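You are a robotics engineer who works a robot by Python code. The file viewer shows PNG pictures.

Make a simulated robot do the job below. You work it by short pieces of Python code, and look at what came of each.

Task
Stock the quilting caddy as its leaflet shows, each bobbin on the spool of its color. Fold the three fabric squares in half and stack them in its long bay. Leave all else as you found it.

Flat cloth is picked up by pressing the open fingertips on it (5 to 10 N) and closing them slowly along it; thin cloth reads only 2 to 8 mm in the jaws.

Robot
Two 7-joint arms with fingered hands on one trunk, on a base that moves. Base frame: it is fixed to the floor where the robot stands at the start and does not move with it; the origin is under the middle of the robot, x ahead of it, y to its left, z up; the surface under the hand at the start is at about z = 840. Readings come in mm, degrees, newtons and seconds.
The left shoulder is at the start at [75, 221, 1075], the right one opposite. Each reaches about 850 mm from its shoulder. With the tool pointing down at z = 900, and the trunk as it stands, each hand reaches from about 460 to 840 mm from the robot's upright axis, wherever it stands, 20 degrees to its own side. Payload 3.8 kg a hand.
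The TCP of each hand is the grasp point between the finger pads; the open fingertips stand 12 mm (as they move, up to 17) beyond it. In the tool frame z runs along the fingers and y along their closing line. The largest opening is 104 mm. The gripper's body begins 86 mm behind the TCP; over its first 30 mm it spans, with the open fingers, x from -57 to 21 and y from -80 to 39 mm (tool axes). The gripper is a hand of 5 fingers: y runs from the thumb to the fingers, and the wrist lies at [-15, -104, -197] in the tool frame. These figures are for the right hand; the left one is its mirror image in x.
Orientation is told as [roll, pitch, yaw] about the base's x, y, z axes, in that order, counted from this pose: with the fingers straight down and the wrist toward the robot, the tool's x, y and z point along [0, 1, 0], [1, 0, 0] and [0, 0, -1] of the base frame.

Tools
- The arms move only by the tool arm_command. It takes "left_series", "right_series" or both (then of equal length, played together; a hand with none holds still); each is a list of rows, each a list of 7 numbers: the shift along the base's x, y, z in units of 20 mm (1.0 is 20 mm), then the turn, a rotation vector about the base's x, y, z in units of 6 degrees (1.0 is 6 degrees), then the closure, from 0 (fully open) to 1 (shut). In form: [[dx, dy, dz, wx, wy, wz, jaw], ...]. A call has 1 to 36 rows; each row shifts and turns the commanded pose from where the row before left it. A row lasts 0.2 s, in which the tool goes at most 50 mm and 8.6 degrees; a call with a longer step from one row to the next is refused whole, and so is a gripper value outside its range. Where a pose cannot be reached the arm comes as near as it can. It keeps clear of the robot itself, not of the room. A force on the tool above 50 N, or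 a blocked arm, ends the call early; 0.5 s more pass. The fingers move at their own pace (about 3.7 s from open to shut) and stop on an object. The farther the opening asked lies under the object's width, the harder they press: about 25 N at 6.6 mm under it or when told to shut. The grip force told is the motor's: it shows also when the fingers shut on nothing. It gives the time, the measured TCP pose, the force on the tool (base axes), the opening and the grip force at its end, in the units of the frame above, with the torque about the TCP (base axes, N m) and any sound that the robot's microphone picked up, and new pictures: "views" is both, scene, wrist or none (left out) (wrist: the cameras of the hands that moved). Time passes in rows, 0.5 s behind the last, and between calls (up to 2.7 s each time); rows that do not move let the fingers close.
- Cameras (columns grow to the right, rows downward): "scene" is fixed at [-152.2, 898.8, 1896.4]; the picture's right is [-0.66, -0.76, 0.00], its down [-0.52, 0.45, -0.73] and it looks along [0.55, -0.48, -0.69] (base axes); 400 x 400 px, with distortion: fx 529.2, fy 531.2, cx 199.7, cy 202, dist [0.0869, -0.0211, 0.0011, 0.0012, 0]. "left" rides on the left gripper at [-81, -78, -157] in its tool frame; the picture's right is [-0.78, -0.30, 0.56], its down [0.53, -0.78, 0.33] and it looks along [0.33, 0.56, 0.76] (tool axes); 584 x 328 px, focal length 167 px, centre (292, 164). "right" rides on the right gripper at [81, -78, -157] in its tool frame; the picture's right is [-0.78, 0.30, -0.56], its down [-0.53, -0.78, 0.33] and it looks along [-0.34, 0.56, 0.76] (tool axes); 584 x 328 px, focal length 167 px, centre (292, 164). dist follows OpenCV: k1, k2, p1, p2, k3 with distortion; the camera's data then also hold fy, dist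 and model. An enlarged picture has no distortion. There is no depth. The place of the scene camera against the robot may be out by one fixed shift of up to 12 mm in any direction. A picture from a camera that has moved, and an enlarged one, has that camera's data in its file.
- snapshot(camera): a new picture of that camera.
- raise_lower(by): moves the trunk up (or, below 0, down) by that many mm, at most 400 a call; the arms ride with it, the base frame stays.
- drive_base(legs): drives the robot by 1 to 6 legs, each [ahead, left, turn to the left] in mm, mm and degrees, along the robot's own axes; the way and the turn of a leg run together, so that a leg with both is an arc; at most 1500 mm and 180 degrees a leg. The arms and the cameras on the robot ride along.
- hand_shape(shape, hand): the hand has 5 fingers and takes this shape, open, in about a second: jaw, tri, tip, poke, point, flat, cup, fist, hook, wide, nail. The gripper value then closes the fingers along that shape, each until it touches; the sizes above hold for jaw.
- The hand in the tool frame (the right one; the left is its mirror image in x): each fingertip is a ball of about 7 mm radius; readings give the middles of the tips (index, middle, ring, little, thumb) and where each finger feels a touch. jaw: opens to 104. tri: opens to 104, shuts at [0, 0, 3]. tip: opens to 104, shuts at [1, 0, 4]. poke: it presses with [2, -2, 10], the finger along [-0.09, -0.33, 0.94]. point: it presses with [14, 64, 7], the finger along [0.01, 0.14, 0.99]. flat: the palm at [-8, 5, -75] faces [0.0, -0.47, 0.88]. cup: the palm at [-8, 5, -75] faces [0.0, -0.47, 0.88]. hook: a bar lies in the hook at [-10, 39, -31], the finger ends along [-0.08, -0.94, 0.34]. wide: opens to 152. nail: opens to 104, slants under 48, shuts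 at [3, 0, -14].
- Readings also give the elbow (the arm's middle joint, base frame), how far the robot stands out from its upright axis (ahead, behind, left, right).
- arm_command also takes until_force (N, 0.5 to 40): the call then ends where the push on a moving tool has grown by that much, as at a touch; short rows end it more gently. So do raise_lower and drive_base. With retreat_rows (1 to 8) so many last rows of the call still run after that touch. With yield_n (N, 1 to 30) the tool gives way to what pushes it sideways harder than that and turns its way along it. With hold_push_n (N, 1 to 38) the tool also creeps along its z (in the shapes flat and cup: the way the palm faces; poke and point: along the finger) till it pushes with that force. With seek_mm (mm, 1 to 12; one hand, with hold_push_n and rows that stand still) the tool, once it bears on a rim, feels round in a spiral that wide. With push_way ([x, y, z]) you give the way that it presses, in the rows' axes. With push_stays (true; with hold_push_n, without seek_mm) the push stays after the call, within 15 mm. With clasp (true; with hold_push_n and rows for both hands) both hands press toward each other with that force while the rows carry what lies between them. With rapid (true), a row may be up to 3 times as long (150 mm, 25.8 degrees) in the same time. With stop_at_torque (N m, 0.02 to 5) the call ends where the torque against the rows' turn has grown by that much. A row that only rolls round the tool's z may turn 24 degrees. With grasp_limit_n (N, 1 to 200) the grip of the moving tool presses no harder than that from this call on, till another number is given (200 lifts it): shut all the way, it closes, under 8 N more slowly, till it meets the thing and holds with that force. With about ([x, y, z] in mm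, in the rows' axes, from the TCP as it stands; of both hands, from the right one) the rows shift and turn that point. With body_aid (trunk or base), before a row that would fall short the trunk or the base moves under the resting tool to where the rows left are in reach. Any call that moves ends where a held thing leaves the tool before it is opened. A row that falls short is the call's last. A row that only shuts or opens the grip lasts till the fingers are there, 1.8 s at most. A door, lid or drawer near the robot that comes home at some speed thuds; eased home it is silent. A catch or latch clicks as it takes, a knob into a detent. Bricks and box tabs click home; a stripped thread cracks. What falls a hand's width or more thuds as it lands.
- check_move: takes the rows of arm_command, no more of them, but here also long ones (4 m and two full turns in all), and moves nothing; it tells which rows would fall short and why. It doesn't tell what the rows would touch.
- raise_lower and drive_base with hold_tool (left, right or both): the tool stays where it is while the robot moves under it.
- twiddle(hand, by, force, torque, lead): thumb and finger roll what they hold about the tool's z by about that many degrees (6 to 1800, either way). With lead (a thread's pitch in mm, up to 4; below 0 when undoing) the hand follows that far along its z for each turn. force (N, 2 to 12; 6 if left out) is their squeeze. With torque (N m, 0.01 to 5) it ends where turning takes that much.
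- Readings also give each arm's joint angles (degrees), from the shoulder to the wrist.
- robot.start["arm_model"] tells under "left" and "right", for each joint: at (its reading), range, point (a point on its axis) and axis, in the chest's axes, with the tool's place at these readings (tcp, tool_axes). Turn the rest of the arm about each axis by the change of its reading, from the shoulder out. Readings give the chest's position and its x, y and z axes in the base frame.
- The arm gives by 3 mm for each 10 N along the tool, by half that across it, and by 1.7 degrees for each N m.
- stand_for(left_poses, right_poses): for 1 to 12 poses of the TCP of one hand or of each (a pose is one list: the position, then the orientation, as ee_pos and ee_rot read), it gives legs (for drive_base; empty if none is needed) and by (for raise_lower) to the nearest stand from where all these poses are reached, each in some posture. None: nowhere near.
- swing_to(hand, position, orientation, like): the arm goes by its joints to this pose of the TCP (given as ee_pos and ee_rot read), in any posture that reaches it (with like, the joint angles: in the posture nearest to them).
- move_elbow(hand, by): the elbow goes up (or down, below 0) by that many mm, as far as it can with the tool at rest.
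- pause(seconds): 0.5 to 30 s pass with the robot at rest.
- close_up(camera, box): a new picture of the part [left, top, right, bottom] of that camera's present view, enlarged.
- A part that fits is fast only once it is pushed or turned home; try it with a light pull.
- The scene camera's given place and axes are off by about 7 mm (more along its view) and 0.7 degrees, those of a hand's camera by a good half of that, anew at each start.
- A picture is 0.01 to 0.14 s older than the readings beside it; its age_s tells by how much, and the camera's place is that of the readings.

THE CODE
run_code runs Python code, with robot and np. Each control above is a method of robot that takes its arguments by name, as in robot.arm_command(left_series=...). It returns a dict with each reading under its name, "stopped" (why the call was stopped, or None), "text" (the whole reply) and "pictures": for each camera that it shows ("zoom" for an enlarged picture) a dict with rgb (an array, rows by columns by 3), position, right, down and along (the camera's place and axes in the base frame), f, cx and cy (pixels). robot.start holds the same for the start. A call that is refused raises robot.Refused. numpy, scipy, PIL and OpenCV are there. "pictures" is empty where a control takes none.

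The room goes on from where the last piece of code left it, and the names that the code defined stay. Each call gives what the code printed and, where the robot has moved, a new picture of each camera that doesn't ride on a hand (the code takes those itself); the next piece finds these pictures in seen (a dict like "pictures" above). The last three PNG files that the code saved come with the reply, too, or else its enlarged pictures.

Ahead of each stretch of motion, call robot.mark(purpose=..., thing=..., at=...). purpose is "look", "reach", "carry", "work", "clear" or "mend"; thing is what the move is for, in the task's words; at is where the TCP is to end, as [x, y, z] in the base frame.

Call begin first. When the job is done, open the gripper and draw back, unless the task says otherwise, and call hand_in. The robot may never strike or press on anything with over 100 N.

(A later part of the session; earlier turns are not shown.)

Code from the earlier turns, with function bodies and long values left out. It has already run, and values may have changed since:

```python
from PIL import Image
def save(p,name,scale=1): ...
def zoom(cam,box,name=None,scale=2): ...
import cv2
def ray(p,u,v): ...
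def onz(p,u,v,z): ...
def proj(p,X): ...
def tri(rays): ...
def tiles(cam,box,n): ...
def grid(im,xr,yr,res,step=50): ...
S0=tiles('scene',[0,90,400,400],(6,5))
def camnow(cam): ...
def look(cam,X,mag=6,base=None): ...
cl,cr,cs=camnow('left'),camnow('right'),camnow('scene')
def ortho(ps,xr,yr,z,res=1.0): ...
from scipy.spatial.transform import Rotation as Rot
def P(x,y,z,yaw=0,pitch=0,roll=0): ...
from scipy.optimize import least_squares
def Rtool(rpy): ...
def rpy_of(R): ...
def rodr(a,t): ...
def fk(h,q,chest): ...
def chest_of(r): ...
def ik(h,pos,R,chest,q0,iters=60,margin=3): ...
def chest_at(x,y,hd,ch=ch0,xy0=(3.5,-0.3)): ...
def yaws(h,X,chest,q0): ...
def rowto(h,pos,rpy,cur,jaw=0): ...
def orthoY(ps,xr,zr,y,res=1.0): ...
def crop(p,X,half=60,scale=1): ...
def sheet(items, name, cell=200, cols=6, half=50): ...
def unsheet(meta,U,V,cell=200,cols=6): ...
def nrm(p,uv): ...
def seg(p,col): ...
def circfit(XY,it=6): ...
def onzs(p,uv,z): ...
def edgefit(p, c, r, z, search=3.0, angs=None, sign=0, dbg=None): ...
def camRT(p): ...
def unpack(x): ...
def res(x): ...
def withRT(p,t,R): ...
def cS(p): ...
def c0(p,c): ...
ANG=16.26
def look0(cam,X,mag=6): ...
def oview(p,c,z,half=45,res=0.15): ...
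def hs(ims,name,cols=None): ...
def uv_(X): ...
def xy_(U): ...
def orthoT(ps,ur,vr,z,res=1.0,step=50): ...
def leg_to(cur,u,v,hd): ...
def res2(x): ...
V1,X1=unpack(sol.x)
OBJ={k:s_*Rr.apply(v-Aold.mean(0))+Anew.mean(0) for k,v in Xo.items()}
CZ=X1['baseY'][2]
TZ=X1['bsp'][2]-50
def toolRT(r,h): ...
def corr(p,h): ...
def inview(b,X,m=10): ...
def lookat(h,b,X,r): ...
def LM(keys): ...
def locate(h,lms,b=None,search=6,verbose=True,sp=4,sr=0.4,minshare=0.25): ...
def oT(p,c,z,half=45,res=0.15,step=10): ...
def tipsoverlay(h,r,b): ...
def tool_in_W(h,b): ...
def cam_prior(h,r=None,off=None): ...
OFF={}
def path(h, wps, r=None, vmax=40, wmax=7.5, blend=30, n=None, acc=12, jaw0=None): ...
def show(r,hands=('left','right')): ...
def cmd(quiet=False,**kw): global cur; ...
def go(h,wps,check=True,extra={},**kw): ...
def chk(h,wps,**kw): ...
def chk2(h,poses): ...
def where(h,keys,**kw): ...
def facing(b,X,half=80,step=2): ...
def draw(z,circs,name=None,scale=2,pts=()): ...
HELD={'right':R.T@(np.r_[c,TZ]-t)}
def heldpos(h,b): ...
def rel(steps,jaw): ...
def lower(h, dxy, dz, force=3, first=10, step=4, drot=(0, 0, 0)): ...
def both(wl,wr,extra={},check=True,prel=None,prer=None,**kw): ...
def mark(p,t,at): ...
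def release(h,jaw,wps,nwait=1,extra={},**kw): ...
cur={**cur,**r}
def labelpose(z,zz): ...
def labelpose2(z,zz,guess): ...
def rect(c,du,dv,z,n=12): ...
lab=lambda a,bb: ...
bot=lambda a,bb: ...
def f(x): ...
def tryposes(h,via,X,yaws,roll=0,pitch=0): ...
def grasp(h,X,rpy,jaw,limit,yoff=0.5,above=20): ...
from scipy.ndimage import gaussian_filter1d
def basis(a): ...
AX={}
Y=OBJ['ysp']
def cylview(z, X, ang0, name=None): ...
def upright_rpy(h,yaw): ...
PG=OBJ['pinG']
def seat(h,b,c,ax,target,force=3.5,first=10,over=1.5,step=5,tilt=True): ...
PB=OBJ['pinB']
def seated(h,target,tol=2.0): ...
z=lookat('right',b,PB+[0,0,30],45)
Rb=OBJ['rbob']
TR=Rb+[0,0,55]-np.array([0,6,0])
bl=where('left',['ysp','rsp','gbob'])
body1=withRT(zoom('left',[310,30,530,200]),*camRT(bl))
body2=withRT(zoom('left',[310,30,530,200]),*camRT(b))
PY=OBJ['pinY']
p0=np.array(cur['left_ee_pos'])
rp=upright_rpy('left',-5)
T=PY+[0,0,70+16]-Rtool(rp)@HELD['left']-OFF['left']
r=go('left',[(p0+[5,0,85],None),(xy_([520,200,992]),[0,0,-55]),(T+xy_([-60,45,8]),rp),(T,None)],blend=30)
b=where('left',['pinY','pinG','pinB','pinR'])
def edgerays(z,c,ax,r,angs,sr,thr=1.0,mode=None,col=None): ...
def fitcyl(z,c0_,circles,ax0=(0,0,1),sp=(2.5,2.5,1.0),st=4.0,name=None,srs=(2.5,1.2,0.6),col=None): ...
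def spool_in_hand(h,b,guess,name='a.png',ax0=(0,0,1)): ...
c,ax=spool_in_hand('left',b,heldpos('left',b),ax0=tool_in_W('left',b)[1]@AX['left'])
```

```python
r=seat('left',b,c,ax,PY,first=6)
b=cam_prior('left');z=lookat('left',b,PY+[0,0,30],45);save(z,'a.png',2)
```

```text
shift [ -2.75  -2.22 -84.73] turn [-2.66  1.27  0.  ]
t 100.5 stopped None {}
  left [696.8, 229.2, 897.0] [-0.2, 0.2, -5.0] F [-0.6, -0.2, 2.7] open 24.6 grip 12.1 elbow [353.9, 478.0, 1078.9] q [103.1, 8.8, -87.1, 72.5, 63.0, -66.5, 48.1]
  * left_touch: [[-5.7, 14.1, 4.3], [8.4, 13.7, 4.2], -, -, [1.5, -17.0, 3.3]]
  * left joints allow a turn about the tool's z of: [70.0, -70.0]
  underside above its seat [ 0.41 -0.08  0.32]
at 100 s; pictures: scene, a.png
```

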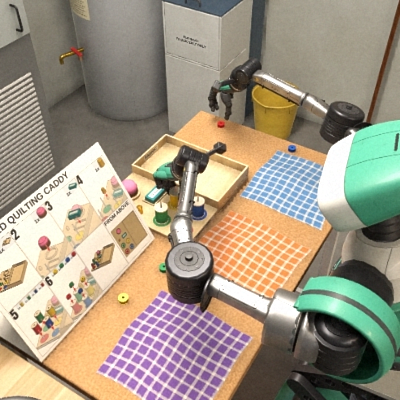

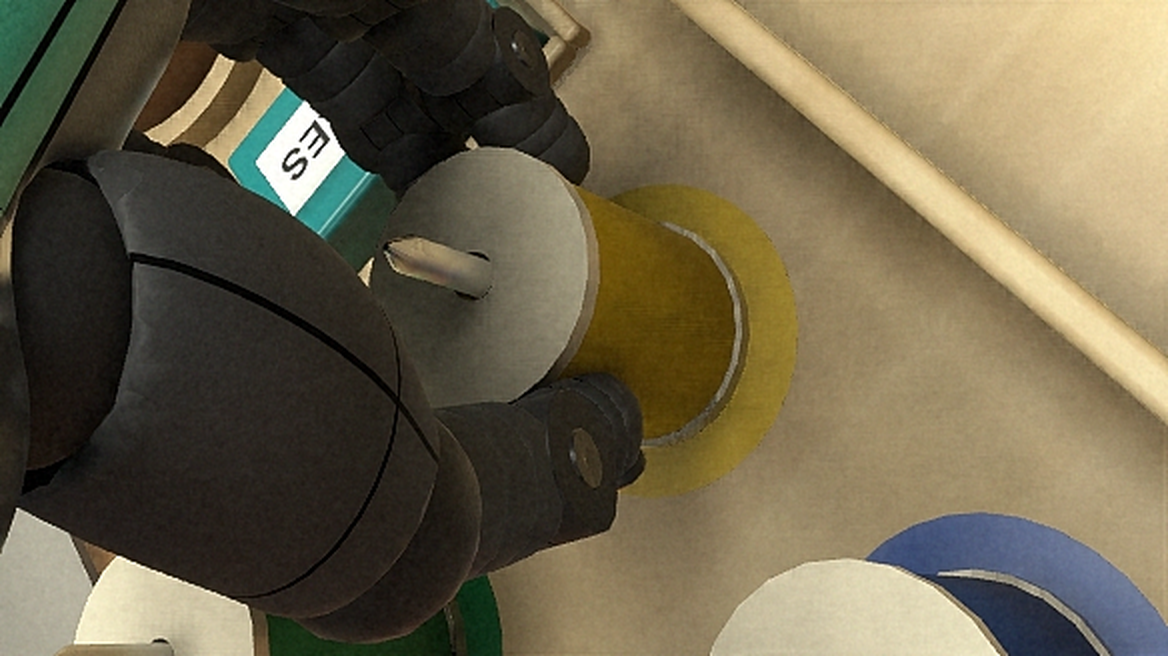

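```python
p0=np.array(cur['left_ee_pos']);Rs=OBJ['rsp'];TS=Rs+[0,0,85]-np.array([2.5,2,-5])
mark('clear','yellow spool',TS)
r=release('left',0.53,[(p0+[0,0,85],None),(TS+[25,-15,45],[0,0,-14],0.44),(TS,[0,0,-15],0.44)],blend=30)
b=where('left',['rsp','gbob','ybob','pinR','pinB'])
mark('reach','red spool',Rs+[0,0,39])
r=grasp('left',Rs+[0,0,39],[0,0,-15],0.46,12,yoff=0.0,above=25)
b=cam_prior('left');c,ax=spool_in_hand('left',b,Rs,'b.png')
assert r['left_opening']>18 and np.linalg.norm(ax[:2])<0.04 and abs(c[2]-TZ)<2
PR=OBJ['pinR'];mark('carry','red spool',PR+[0,0,39]);p0=np.array(cur['left_ee_pos'])
OFF['left']=np.array([2.9,2.9,-5.6]);rp=upright_rpy('left',-10)
T=PR+[0,0,70+16]-Rtool(rp)@HELD['left']-OFF['left']
r=go('left',[(p0+[3,-2,90],None),(T+[-45,25,8],rp),(T,None)],blend=30)
b=where('left',['pinY','pinG','pinB','pinR']);c,ax=spool_in_hand('left',b,heldpos('left',b),ax0=tool_in_W('left',b)[1]@AX['left'])
print(c-PR)
```

```text
t 105.0 stopped None {}
  left [429.1, 383.7, 926.3] [-0.1, -0.1, -14.9] F [0.1, 0.4, 0.2] open 57.6 grip 0.1 elbow [121.1, 673.9, 1075.9] q [100.7, 71.3, -76.5, 141.4, 73.9, -69.2, 42.9]
  * left joints allow a turn about the tool's z of: [210.0, -150.0]
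  drop gbob 13.36 0.57
  fit [('rsp', np.float64(0.96), 0.35), ('ybob', np.float64(0.62), 0.55), ('pinR', np.float64(0.75), 0.48), ('pinB', np.float64(0.81), 0.25)]
  cam W-told [ 5.6  -2.91  9.32] [-0.4   1.44  1.21] vs prior [ 2.47 -3.    8.11 -0.08  1.11  0.67]
  tool in W [430.68 384.56 926.7 ] [ -0.46   0.95 -14.23] OFF [1.58 0.86 0.4 ]
t 108.6 stopped None {}
  left [430.4, 385.1, 876.3] [0.1, 0.2, -15.2] F [0.3, 0.2, 0.0] open 27.0 grip 10.0 elbow [117.0, 674.0, 1064.9] q [94.8, 71.9, -82.6, 141.6, 63.5, -63.8, 44.1]
  * left_touch: [[-5.9, 14.5, 3.7], [6.4, 13.9, 4.2], -, -, [1.5, -17.1, 2.3]]
  * left joints allow a turn about the tool's z of: [220.0, -10.0]
  cyl bottom [430.54 385.49 843.54] tilt xy [ 0.06 -1.25] inliers [(46, 50, 0.03), (60, 61, 0.09), (120, 120, 0.01), (62, 65, 0.03)]
  in tool [-0.89 -1.15 33.16] [-1.1   0.18]
Traceback (most recent call last):
  File "code57", line 9, in <module>
    assert r['left_opening']>18 and np.linalg.norm(ax[:2])<0.04 and abs(c[2]-TZ)<2
           ^^^^^^^^^^^^^^^^^^^^^^^^^^^^^^^^^^^^^^^^^^^^^^^^^^^^^^^^^^^^^^^^^^^^^^^
AssertionError
at 109 s; pictures: scene, b.png
```

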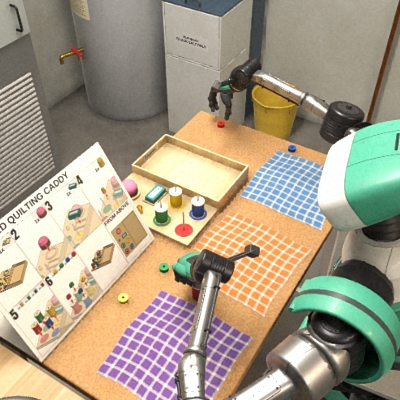

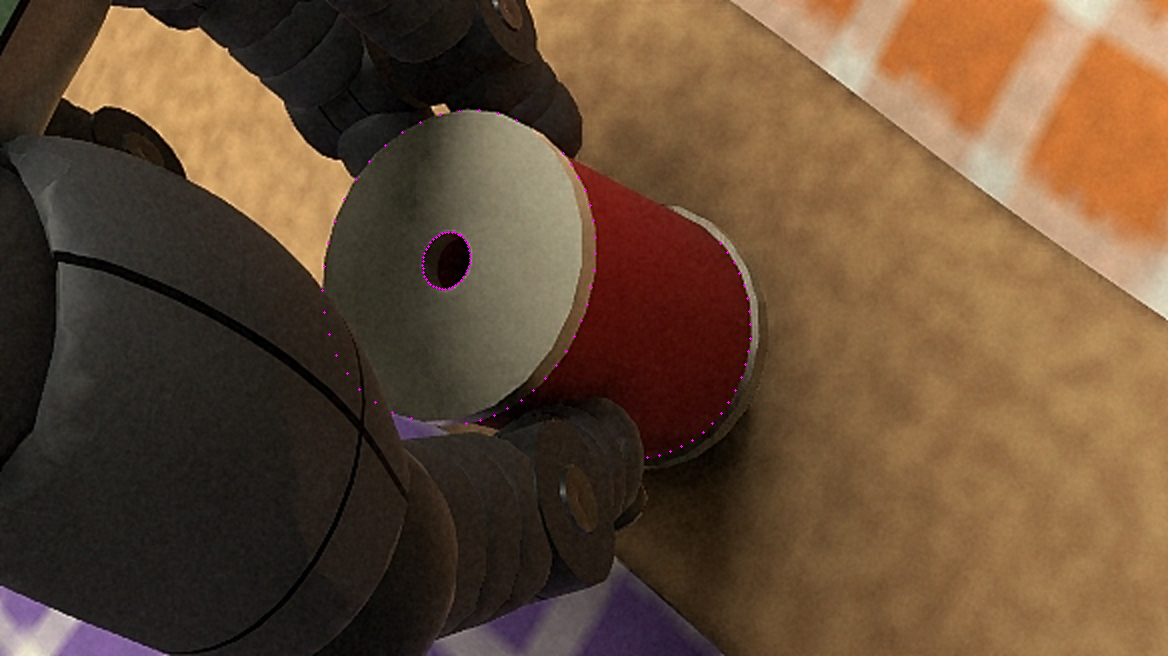

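```python
OFF['left']=np.array([2.5,2,-5.5])
b=cam_prior('left');c,ax=spool_in_hand('left',b,heldpos('left',b),None)
PR=OBJ['pinR'];mark('carry','red spool',PR+[0,0,33]);p0=np.array(cur['left_ee_pos'])
OFF['left']=np.array([2.9,2.9,-5.6]);rp=upright_rpy('left',-10)
T=PR+[0,0,70+16]-Rtool(rp)@HELD['left']-OFF['left']
r=go('left',[(p0+[3,-2,90],None),(T+[-45,25,8],rp),(T,None)],blend=30)
b=where('left',['pinY','pinG','pinB','pinR'],search=4);c,ax=spool_in_hand('left',b,heldpos('left',b),ax0=tool_in_W('left',b)[1]@AX['left'])
print(c-PR)
```

```text
cyl bottom [431.25 386.51 838.11] tilt xy [-0.04 -1.32] inliers [(47, 50, -0.04), (60, 62, 0.04), (120, 120, -0.0), (61, 65, -0.01)]
  in tool [-1.06 -1.32 32.7 ] [-1.18  0.11]
t 111.3 stopped None {}
  left [607.6, 280.8, 978.4] [-1.1, 0.0, -10.3] F [-0.1, 0.6, 0.0] open 24.9 grip 12.3 elbow [303.1, 567.0, 1108.1] q [108.5, 28.8, -80.3, 99.1, 71.2, -74.5, 46.8]
  * left_touch: [[-6.1, 14.5, 4.0], [7.6, 14.3, 3.8], -, -, [-0.2, -17.3, 2.9]]
  * left joints allow a turn about the tool's z of: [120.0, -130.0]
  fit [('pinY', np.float64(0.85), 0.14), ('pinG', np.float64(0.73), 0.24), ('pinB', np.float64(0.84), 0.14), ('pinR', np.float64(0.94), 0.1)]
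  cam W-told [3.85 0.37 2.04] [-0.47  0.28  0.61] vs prior [ 0.65  0.43  0.56 -0.14 -0.06  0.09]
  tool in W [611.22 283.87 973.29] [ -1.23  -0.08 -10.21] OFF [ 3.62  3.07 -5.11]
  cyl bottom [609.96 282.49 940.39] tilt xy [-0.   -0.24] inliers [(43, 50, -0.03), (58, 58, 0.03), (120, 120, -0.0), (64, 64, -0.02)]
  in tool [-0.88 -1.04 32.92] [-1.46  0.12]
[ 0.64  0.25 86.75]
at 111 s; pictures: scene, a.png
```

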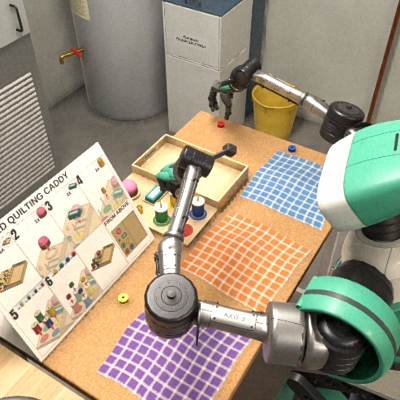

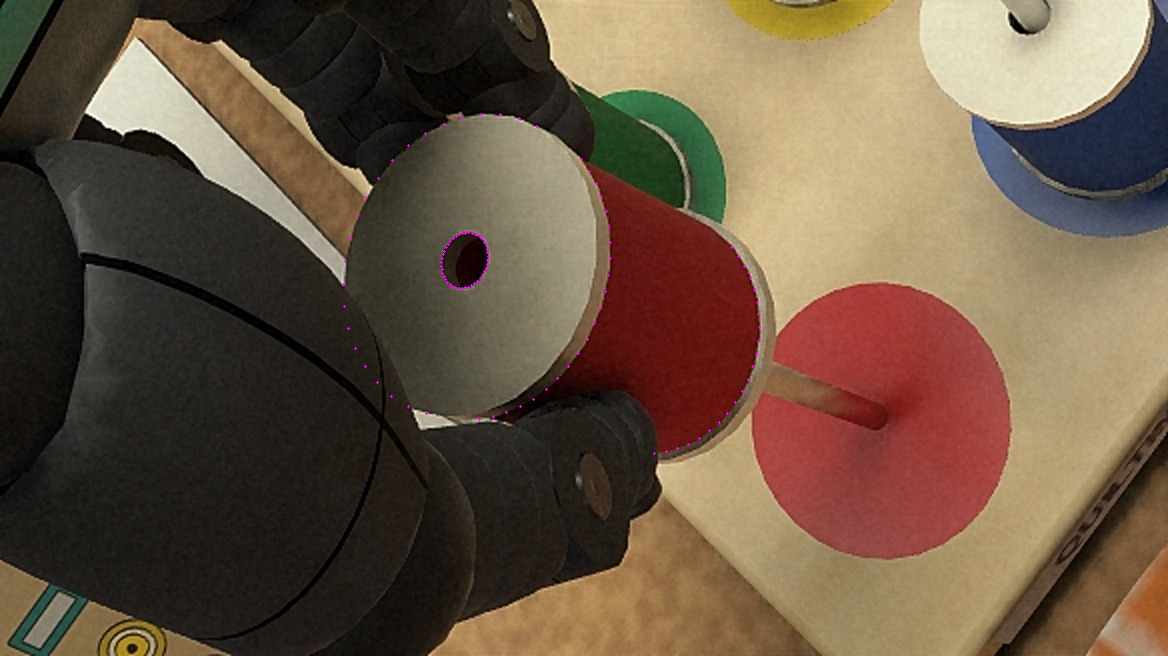

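```python
r=seat('left',b,c,ax,PR,first=8)
assert seated('left',PR)
p0=np.array(cur['left_ee_pos']);Gb=OBJ['gbob'];TGb=Gb+[0,0,50]-np.array([2.5,3,-5.6])
mark('clear','red spool',TGb)
r=release('left',0.53,[(p0+[0,0,82],None),(TGb+[8,-8,70],[0,0,0],0.56),(TGb,[0,0,0],0.56)],blend=25)
b=where('left',['gbob','ybob','pinR','pinB','pinY'],search=3);save(b,'b.png',2)
zs=cS(look('scene',xy_([720,60,CZ+30]),4,cS(cs)));save(zs,'a.png',2)
```

```text
shift [ -0.64  -0.11 -86.76] turn [-0.24  0.    0.  ]
t 115.9 stopped stopped in row 20 (left hand): the force on the tool changed by as much as was asked; the commanded pose now lies on the row's line, as far along as the tool got {}
  left [607.6, 280.4, 892.2] [-1.3, -0.2, -9.9] F [0.0, 0.6, 1.7] open 25.5 grip 12.3 elbow [300.1, 573.1, 1068.9] q [100.8, 30.2, -85.6, 102.1, 61.6, -67.7, 51.3]
  * left_touch: [[-6.0, 15.6, 3.5], [7.5, 13.0, 3.3], -, -, [0.6, -16.6, 3.2]]
  * left joints allow a turn about the tool's z of: [130.0, -140.0]
  * stopped in row 20 (left hand): the force on the tool changed by as much as was asked; the commanded pose now lies on the row's line, as far along as the tool got
  underside above its seat [ 0.7  -0.21  0.55]
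t 119.7 stopped None {}
  left [548.5, 395.7, 892.8] [0.0, -0.1, -0.3] F [0.2, 0.5, 0.0] open 46.8 grip 0.0 elbow [212.0, 644.0, 1068.9] q [100.2, 52.5, -84.5, 118.6, 60.6, -70.4, 54.2]
  * left joints allow a turn about the tool's z of: [200.0, -150.0]
  fit [('gbob', np.float64(1.0), 0.08), ('ybob', np.float64(1.0), 0.06), ('pinR', np.float64(0.89), 0.11), ('pinB', np.float64(0.88), 0.12), ('pinY', np.float64(0.88), 0.13)]
  cam W-told [3.47 0.44 1.13] [-0.37  0.23  0.61] vs prior [-1.14 -0.05 -0.71  0.05 -0.12  0.06]
  tool in W [551.23 398.95 887.21] [ 0.05 -0.22 -0.24] OFF [ 2.73  3.25 -5.59]
at 120 s; pictures: scene, b.png, a.png
```

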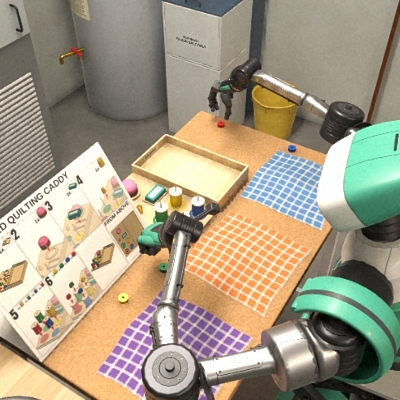

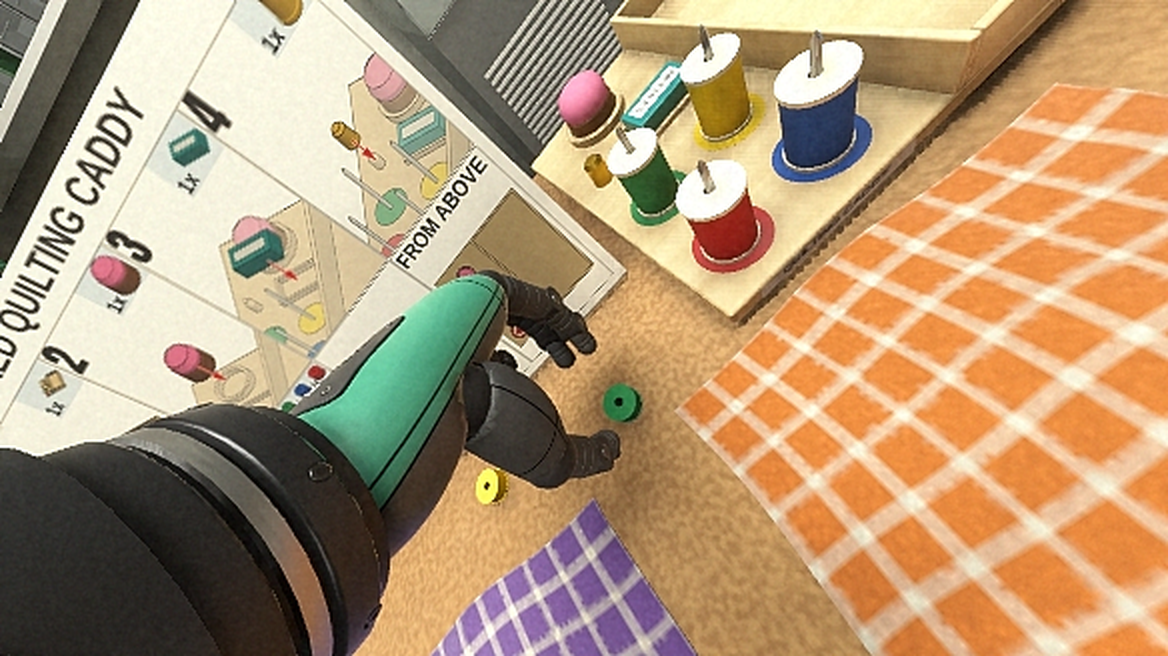

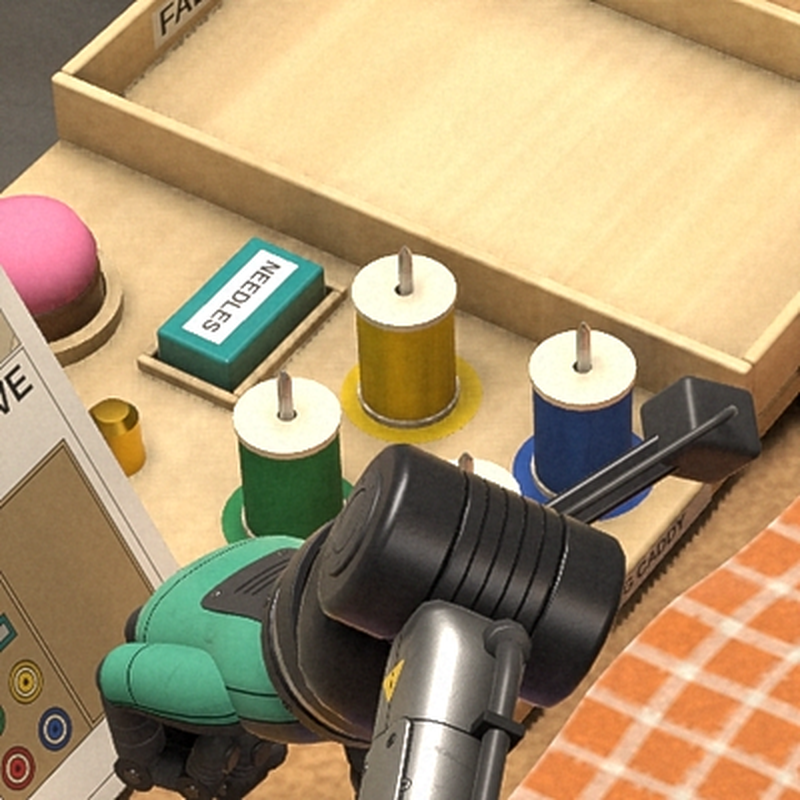

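```python
BH=11.6
def grasp_low(h,X,rpy,jaw,limit,yoff=0.5):
    T=np.array(X)+[0,0,17]-Rtool(rpy)@np.array([0,yoff,0])-OFF[h]
    rows=path(h,[(T+[0,0,14],rpy,jaw),(T,None,jaw)],vmax=20,acc=8,blend=6)
    rows+=rel([(0,0,-2),(0,0,-2),(0,0,-1.5),(0,0,-1.5),(0,0,0.8)],jaw)+[[0,0,0,0,0,0,1.0]]
    r=cmd(**{h+'_series':rows},grasp_limit_n=limit,until_force=2.5,retreat_rows=2)
    print('  TCP above table',cur[h+'_ee_pos'][2]+OFF[h][2]-TZ);return r
def bob_in_hand(h,b,guess,name='a.png',ax0=(0,0,1),spz=1.0):
    guess=np.array(guess,float);z=lookat(h,b,guess+[0,0,6],24);fa=facing(b,guess,60)
    q=proj(z,guess+[0,7,BH]).astype(int);col=np.median(np.asarray(z['rgb'])[q[1]-3:q[1]+4,q[0]-3:q[0]+4].reshape(-1,3),0).astype(float)
    c,ax=fitcyl(z,guess,[(BH,12.47,None,None),(BH,3.25,None,None),(0,12.47,fa,-1)],ax0=ax0,name=name,col=col,sp=(2.5,2.5,spz),st=3)
    t,R=tool_in_W(h,b);HELD[h]=R.T@(c-t);AX[h]=R.T@ax;print('  in tool',HELD[h],np.degrees(AX[h][:2]));return c,ax
mark('reach','green bobbin',Gb+[0,0,13])
r=grasp_low('left',Gb,[0,0,0],0.6,10,yoff=0.3)
b=cam_prior('left');c,ax=bob_in_hand('left',b,Gb,spz=0.5)
```

```text
t 124.3 stopped None {}
  left [548.6, 394.8, 854.5] [-0.1, -0.2, 0.2] F [0.4, 0.4, 0.3] open 16.5 grip 8.0 elbow [211.1, 643.0, 1053.1] q [95.9, 52.4, -86.5, 118.5, 54.9, -67.6, 56.7]
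  * left_touch: [[-5.1, 11.0, 4.1], [4.9, 12.7, 2.7], -, -, [-0.5, -9.2, 3.0]]
  * left joints allow a turn about the tool's z of: [200.0, -130.0]
  TCP above table 11.225952481642935
  cyl bottom [552.77 398.91 837.42] tilt xy [ 0.49 -1.83] inliers [(78, 90, -0.04), (120, 120, 0.06), (32, 41, -0.05)]
  in tool [ 0.87  1.4  11.49] [-1.93  0.69]
at 124 s; pictures: scene, a.png
```

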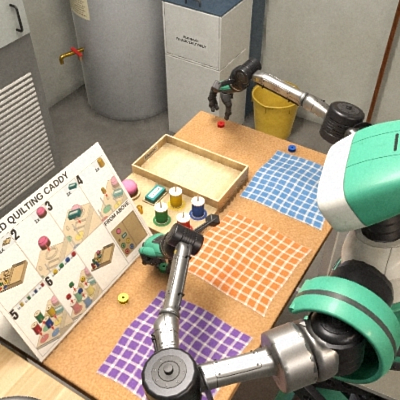

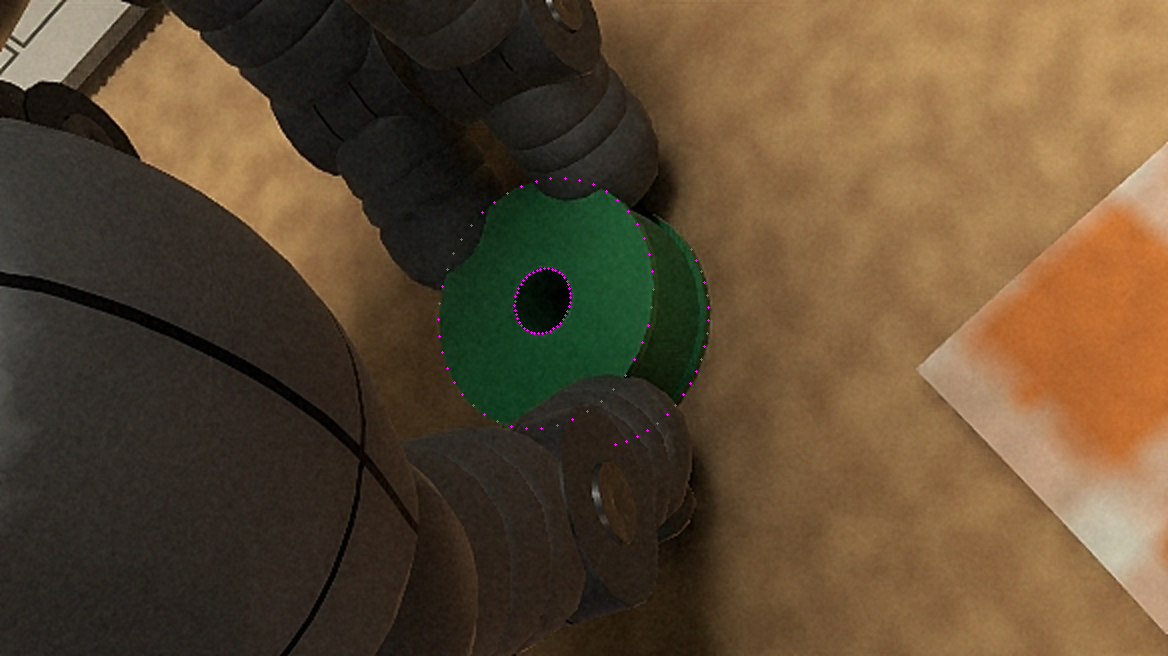

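```python
AX['left']=np.array([0,0,-1.])
mark('carry','green bobbin',PG+[0,0,62]);p0=np.array(cur['left_ee_pos'])
OFF['left']=np.array([2.8,3.3,-5.7]);rp=[0,0,-3]
T=PG+[0,0,70+20]-Rtool(rp)@HELD['left']-OFF['left']
r=go('left',[(p0+[0,-2,95],None),(T+xy_([-45,25,10]),rp),(T,None)],blend=28)
b=where('left',['pinY','pinG','pinB','pinR'],search=3);c,ax=bob_in_hand('left',b,heldpos('left',b),name=None,ax0=tool_in_W('left',b)[1]@AX['left'],spz=0.5)
print(c-PG)
z=lookat('left',b,PG+[0,0,80],26);draw(z,[(c,12.47,(255,0,255)),(c+ax*BH,12.47,(255,0,255)),(c+ax*BH,3.25,(255,0,255)),(PG+[0,0,50],2.5,(255,0,0))],'a.png',pts=[(PG+[0,0,70],(255,0,0))]);
```

```text
t 126.8 stopped None {}
  left [674.4, 297.9, 960.2] [0.2, 0.4, -3.1] F [0.0, 0.2, 0.1] open 16.5 grip 10.6 elbow [327.8, 532.0, 1100.1] q [106.7, 20.4, -81.6, 82.1, 66.7, -73.5, 44.8]
  * left_touch: [[-5.8, 10.2, 3.5], [4.7, 12.4, 3.0], -, -, [0.1, -9.7, 2.5]]
  * left joints allow a turn about the tool's z of: [80.0, -90.0]
  fit [('pinY', np.float64(0.81), 0.14), ('pinG', np.float64(0.88), 0.11), ('pinB', np.float64(0.82), 0.17), ('pinR', np.float64(0.82), 0.12)]
  cam W-told [5.06 1.27 1.39] [-0.49  0.56  0.62] vs prior [ 1.26  0.68  0.15 -0.11  0.23  0.04]
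  tool in W [677.74 301.63 954.18] [ 0.08  0.62 -3.06] OFF [ 3.34  3.73 -6.02]
  cyl bottom [679.98 302.76 942.5 ] tilt xy [-1.9  -4.04] inliers [(50, 80, 0.06), (120, 120, -0.02), (42, 42, -0.08)]
  in tool [ 1.23  2.31 11.66] [-4.06 -2.31]
[ 1.46  0.43 88.85]
at 127 s; pictures: scene, a.png
```

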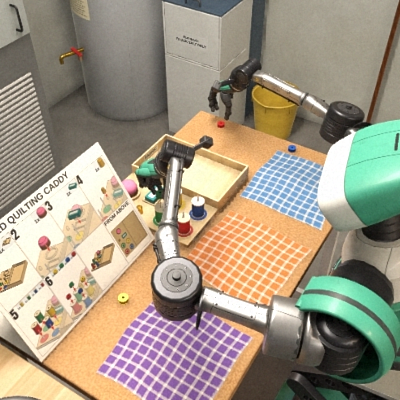

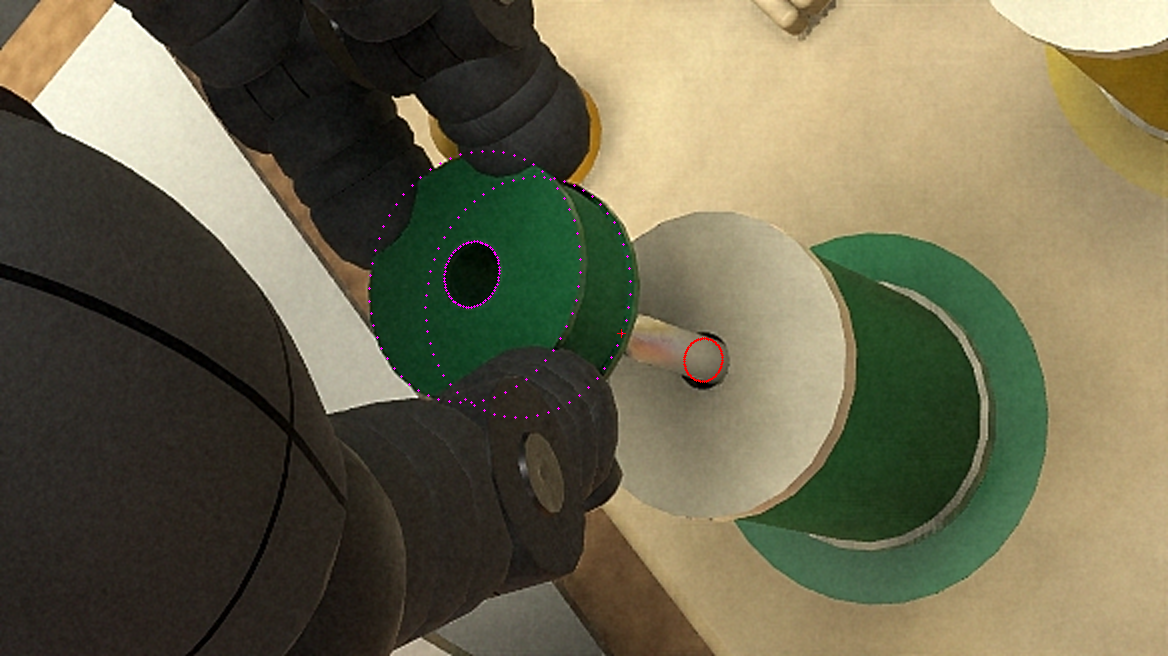

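```python
def seat_bob(h,b,c,ax,Pn):
    cm=c+ax*BH*0.7;cm[2]=c[2]
    return seat(h,b,cm,ax,Pn+[0,0,50],tilt=False,first=8,step=4,force=3,over=1.2)
r=seat_bob('left',b,c,ax,PG)
b=cam_prior('left');z=lookat('left',b,PG+[0,0,55],28);save(z,'a.png',2)
```

```text
shift [ -1.19   0.15 -38.85] turn [0. 0. 0.]
t 129.4 stopped None {}
  left [673.4, 298.9, 921.2] [0.0, 0.2, -3.2] F [1.5, 0.2, 0.0] open 17.4 grip 10.1 elbow [324.9, 537.1, 1084.9] q [103.5, 21.7, -84.2, 84.1, 63.9, -69.7, 47.1]
  * left_touch: [[-6.1, 10.8, 3.8], [5.3, 11.3, 3.3], -, -, [0.5, -9.8, 1.7]]
  * left joints allow a turn about the tool's z of: [90.0, -90.0]
  underside above its seat [ 0.55  1.4  -0.13]
at 129 s; pictures: scene, a.png
```

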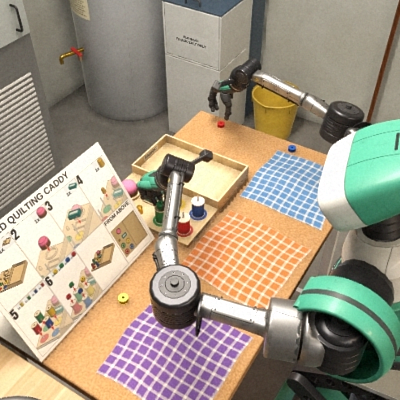

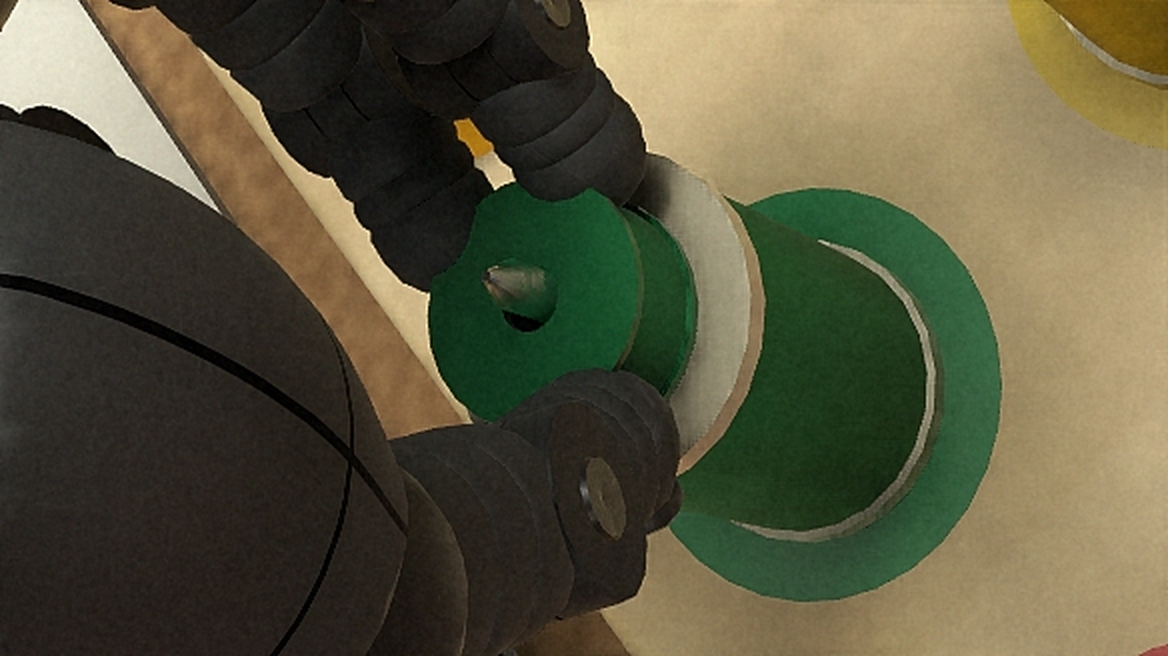

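```python
p0=np.array(cur['left_ee_pos']);Yb=OBJ['ybob'];TYb=Yb+[0,0,48]-np.array([1.8,3.3,-5.8])
mark('clear','green bobbin',TYb)
r=release('left',0.62,[(p0+[0,0,50],None),(xy_([670,230,968]),[0,0,3],0.58),(TYb+xy_([-8,-10,45]),[0,0,5],0.58),(TYb,None,0.58)],blend=25)
b=where('left',['ybob','pinR','pinB','pinG'],search=3)
assert np.linalg.norm(OFF['left']-[1.8,3.3,-5.8])<3
mark('reach','yellow bobbin',Yb+[0,0,12])
r=grasp_low('left',Yb,[0,0,5],0.6,10,yoff=1.2)
b=cam_prior('left');z=lookat('left',b,Yb+[0,0,6],24);save(z,'a.png',2)
zs=cS(look('scene',xy_([720,60,CZ+30]),4,cS(cs)));save(zs,'b.png',2)
```

```text
t 133.6 stopped None {}
  left [541.6, 526.4, 890.7] [-0.1, 0.0, 5.2] F [0.3, 0.3, 0.1] open 43.5 grip 0.1 elbow [137.7, 670.1, 1067.9] q [97.1, 67.8, -81.7, 113.6, 66.6, -63.8, 39.9]
  * left joints allow a turn about the tool's z of: [180.0, -150.0]
  fit [('ybob', np.float64(1.0), 0.05), ('pinR', np.float64(0.86), 0.14), ('pinG', np.float64(0.86), 0.12)]
  cam W-told [1.77 1.21 0.67] [-0.4   0.05  0.59] vs prior [-2.7   0.36 -0.15  0.03 -0.18  0.06]
  tool in W [542.66 530.65 884.8 ] [-0.09 -0.18  5.26] OFF [ 1.06  4.25 -5.9 ]
t 138.2 stopped None {}
  left [542.6, 525.4, 855.1] [-0.2, 0.0, 5.2] F [-0.1, 0.3, 0.6] open 14.4 grip 7.2 elbow [138.0, 670.0, 1058.0] q [93.1, 67.5, -83.2, 113.3, 62.2, -59.9, 41.7]
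  * left_touch: [[-6.2, 6.9, 3.4], [7.8, 7.5, 3.8], -, -, [0.7, -13.7, 2.6]]
  * left joints allow a turn about the tool's z of: [190.0, -150.0]
  TCP above table 11.513628546849873
at 138 s; pictures: scene, a.png, b.png
```

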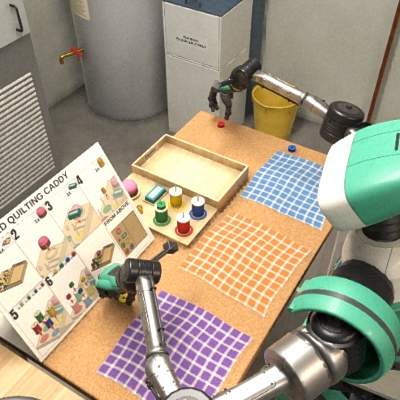

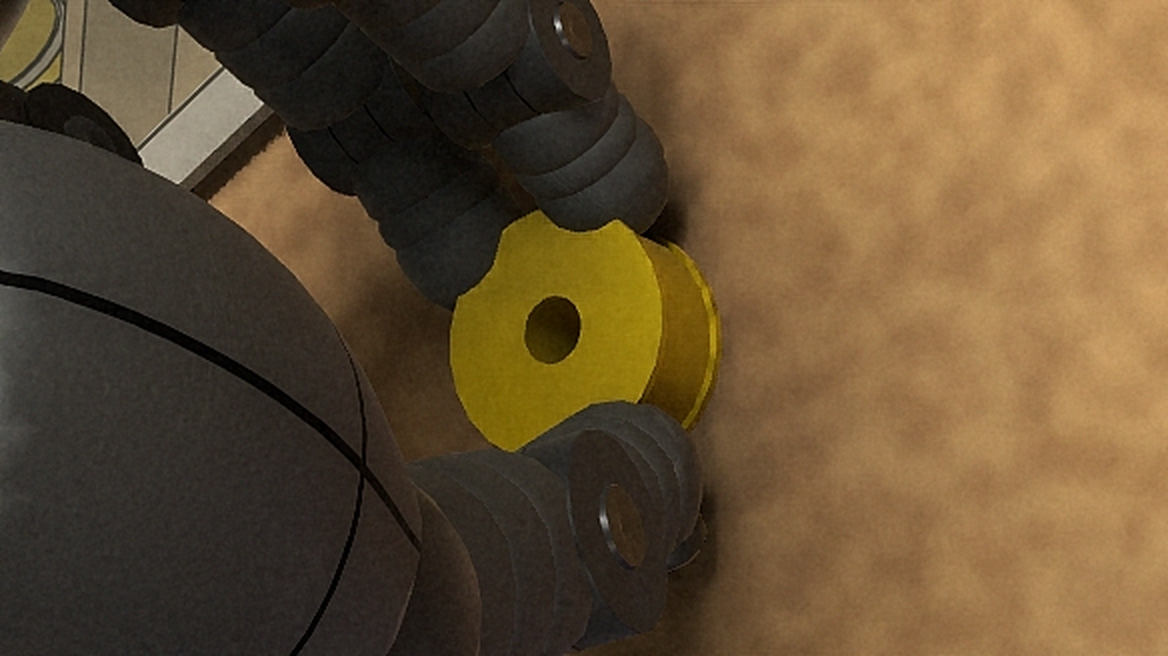

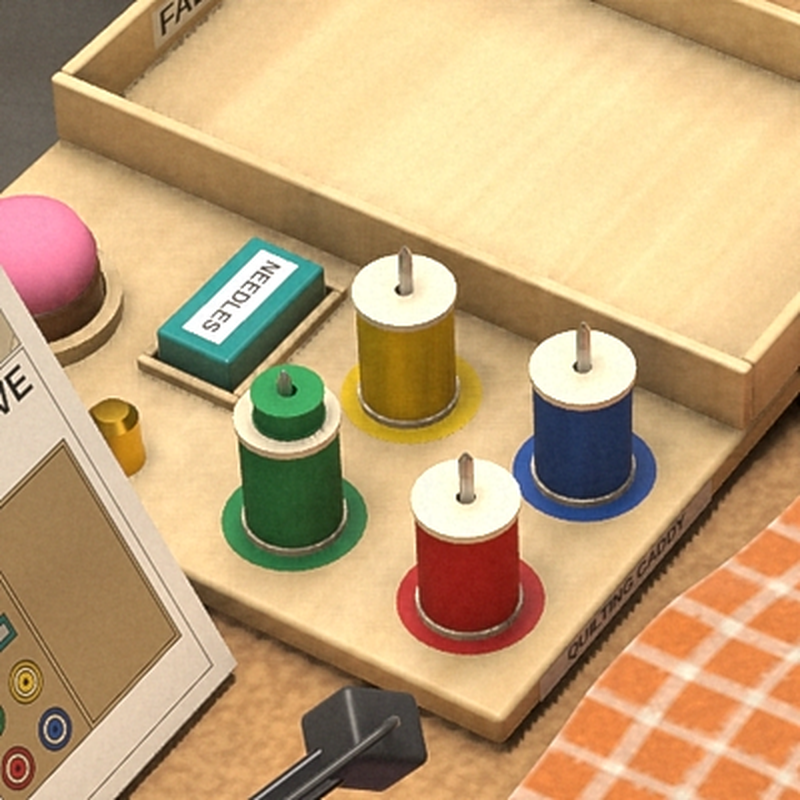

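```python
def bob_hole(h,b,guess,name=None,pin=None):
    guess=np.array(guess,float);z=lookat(h,b,guess+[0,0,0],26)
    c1,r1,rms,sh,_=edgefit(z,guess,12.47,guess[2]+BH,3.5);c2,r2,rms2,sh2,_=edgefit(z,np.r_[c1,0],3.25,guess[2]+BH,1.6)
    print('  rim',c1,round(r1,2),round(sh,2),'hole',c2,round(r2,2),round(sh2,2));c=np.r_[c2,guess[2]]
    t,R=tool_in_W(h,b);HELD[h]=R.T@(c-t);print('  in tool',HELD[h])
    if name: draw(z,[(c,12.47,(255,0,255)),(c+[0,0,BH],12.47,(255,0,255)),(c+[0,0,BH],3.25,(255,0,255))]+([(pin+[0,0,50],2.5,(255,0,0))] if pin is not None else []),name)
    return c
c=bob_hole('left',b,Yb+[-2,0,0])
mark('carry','yellow bobbin',PY+[0,0,62]);p0=np.array(cur['left_ee_pos'])
OFF['left']=np.array([3.0,3.3,-5.9]);rp=[0,0,-3]
T=PY+[0,0,70+16]-Rtool(rp)@HELD['left']-OFF['left']
r=go('left',[(p0+xy_([-8,0,95]),None),(xy_([680,150,972]),[0,0,0]),(T+xy_([-15,25,14]),rp),(T,None)],blend=28)
b=where('left',['pinY','pinG','pinB','pinR'],search=3);c=bob_hole('left',b,heldpos('left',b),'a.png',PY);print(c-PY)
```

```text
rim [541.92 529.95] 12.41 0.62 hole [541.93 529.96] 3.29 1.0
  in tool [ 0.5  -1.69 11.51]
t 141.6 stopped None {}
  left [696.6, 229.1, 956.4] [0.2, 0.1, -3.2] F [0.3, 0.4, -0.3] open 13.8 grip 9.9 elbow [354.9, 470.7, 1103.9] q [107.4, 7.4, -83.0, 70.7, 65.2, -72.6, 46.9]
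  * left_touch: [[-5.5, 6.6, 4.1], [7.2, 8.0, 3.8], -, -, [0.7, -13.7, 3.1]]
  * left joints allow a turn about the tool's z of: [70.0, -60.0]
  fit [('pinY', np.float64(0.88), 0.14), ('pinG', np.float64(0.78), 0.19), ('pinB', np.float64(0.84), 0.24), ('pinR', np.float64(0.88), 0.13)]
  cam W-told [2.37 0.77 0.99] [-0.45 -0.09  0.55] vs prior [-1.53  0.19 -0.15  0.01 -0.41 -0.03]
  tool in W [699.27 232.57 950.95] [ 0.23 -0.3  -3.23] OFF [ 2.67  3.47 -5.45]
  rim [697.51 233.01] 12.55 0.58 hole [697.45 233.05] 3.33 1.0
  in tool [ 0.34 -1.9  11.51]
[-1.13 -0.15 85.79]
at 142 s; pictures: scene, a.png
```

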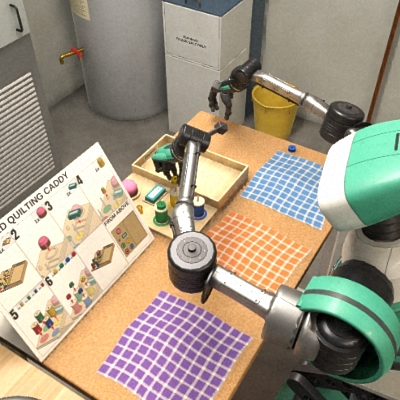

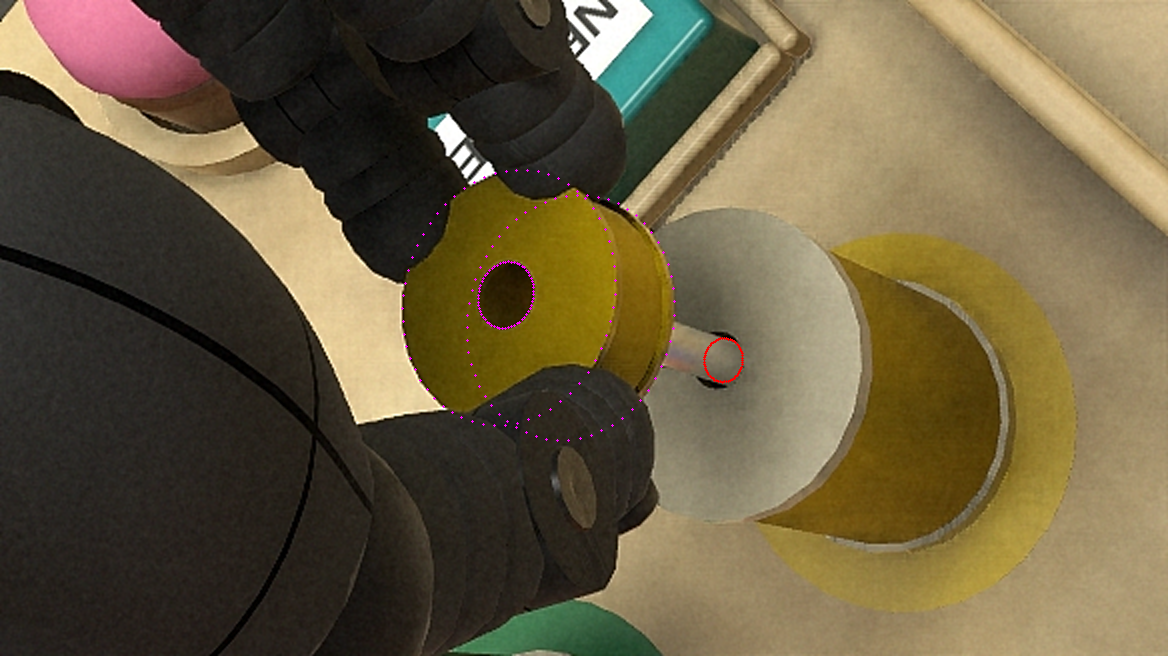

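```python
r=seat_bob('left',b,c,np.array([0,0,1.]),PY)
b=cam_prior('left');z=lookat('left',b,PY+[0,0,55],28);save(z,'a.png',2)
def inbase(X):
    x,y,hd=cur['robot x, y, heading'];return Rot.from_euler('z',-hd,degrees=True).apply(np.array(X)-[x,y,0])
for n,q1,q2 in (('platform corner',(670,288),(663,160)),('platform stripe',(432,208),(393,102)),('upper joint',(497,530),(470,490)),('upper joint R',(235,345),(190,300)),('lower joint',(513,628),(503,607)),('estop',(600,628),(594,608))):
    X,e=tri([ray(body1,q1[0]/2,q1[1]/2),ray(body2,q2[0]/2,q2[1]/2)]);print(n,inbase(X),round(e[0],1))
```

```text
shift [  1.13   0.15 -35.79] turn [0. 0. 0.]
t 144.1 stopped None {}
  left [698.1, 229.3, 921.1] [0.1, 0.0, -3.3] F [-0.2, 0.6, 1.8] open 13.8 grip 9.8 elbow [354.9, 473.1, 1086.1] q [104.0, 7.9, -84.5, 71.8, 62.2, -70.0, 48.4]
  * left_touch: [[-5.6, 6.8, 3.2], [7.1, 7.7, 4.6], -, -, [1.4, -13.0, 3.7]]
  * left joints allow a turn about the tool's z of: [70.0, -60.0]
  underside above its seat [0.31 0.03 0.5 ]
platform corner [ 76.95 131.33 833.16] 0.1
platform stripe [ 73.09  22.13 822.19] 1.2
upper joint [138.25  96.97 630.45] 1.3
upper joint R [ 149.26 -129.14  682.94] 0.1
lower joint [ 92.03  28.89 -55.83] 1.3
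estop [ -48.97   64.38 -401.7 ] 2.6
at 144 s; pictures: scene, a.png
```

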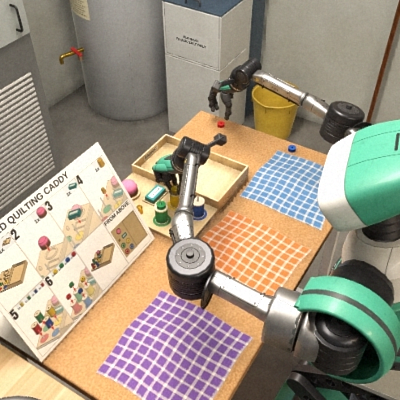

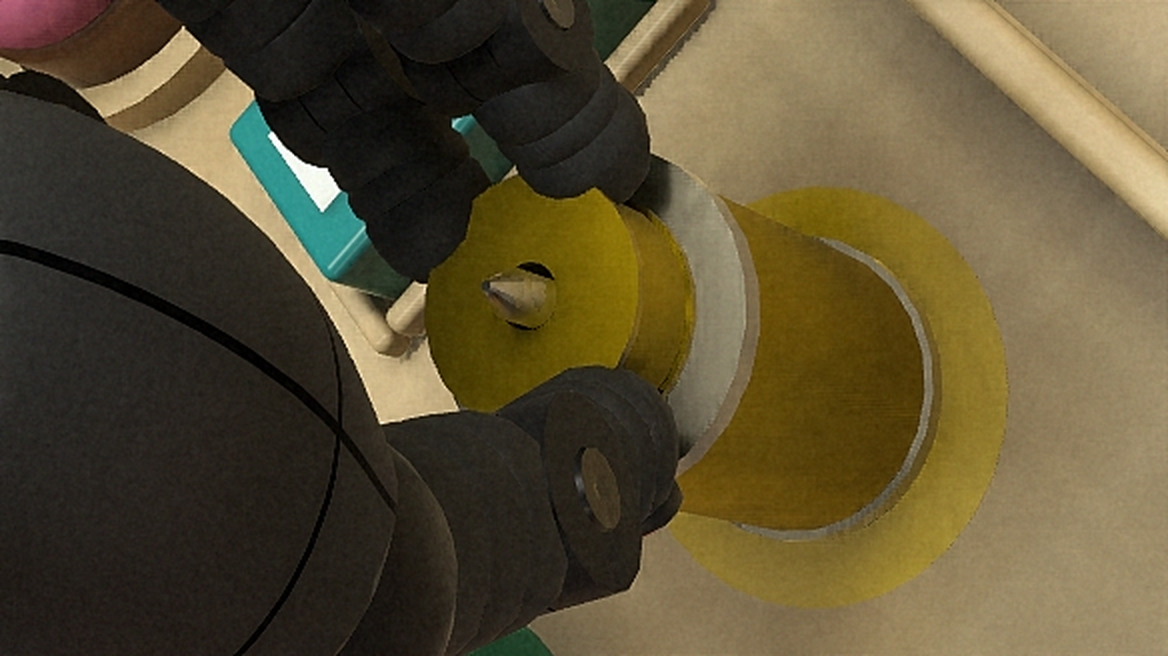

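```python
def scene_tiles(box=[0,90,400,400],n=(6,5)): return [cS(p) for p in tiles('scene',box,n)]
Sx=[cS(p) for p in S0]
Image.fromarray(orthoT(Sx+[],(320,960),(-430,590),TZ+1.5,0.85)).save('a.png')
for k in X1:
    if k[:2] in('or','bl','pu','ba') and not k.startswith('base'): print(k,uv_(X1[k]))
def W3(u,v,z): return xy_([u,v,z])
for yaw in (-90,-100):
    chk2('left',[(W3(720,40,975),[0,0,-3]),(W3(520,330,960),[0,0,-45]),(W3(402,408,910),[0,0,ANG+yaw]),(W3(402,408,852),[0,0,ANG+yaw]),(W3(402,408,1010),[0,0,ANG+yaw])])
```

```text
bay_fl [924.54 -18.68 883.04]
bay_fr [ 924.72 -193.26  882.97]
bay_nl [626.81 -18.53 882.84]
bay_nr [ 626.82 -192.77  882.97]
bl_fl [ 607.14 -108.22  839.42]
bl_fr [ 607.07 -358.17  838.91]
bl_nl [ 355.03 -105.43  839.89]
bl_nr [ 354.69 -354.7   838.88]
or_fl [614.01 205.1  839.48]
or_fr [600.67 -43.94 838.87]
or_nl [362.27 221.49 839.5 ]
or_nr [349.2  -27.87 839.02]
pu_fl [605.87 533.98 839.12]
pu_fr [610.05 284.71 839.13]
every row is in reach
every row is in reach
at 144 s; pictures: scene, a.png
```

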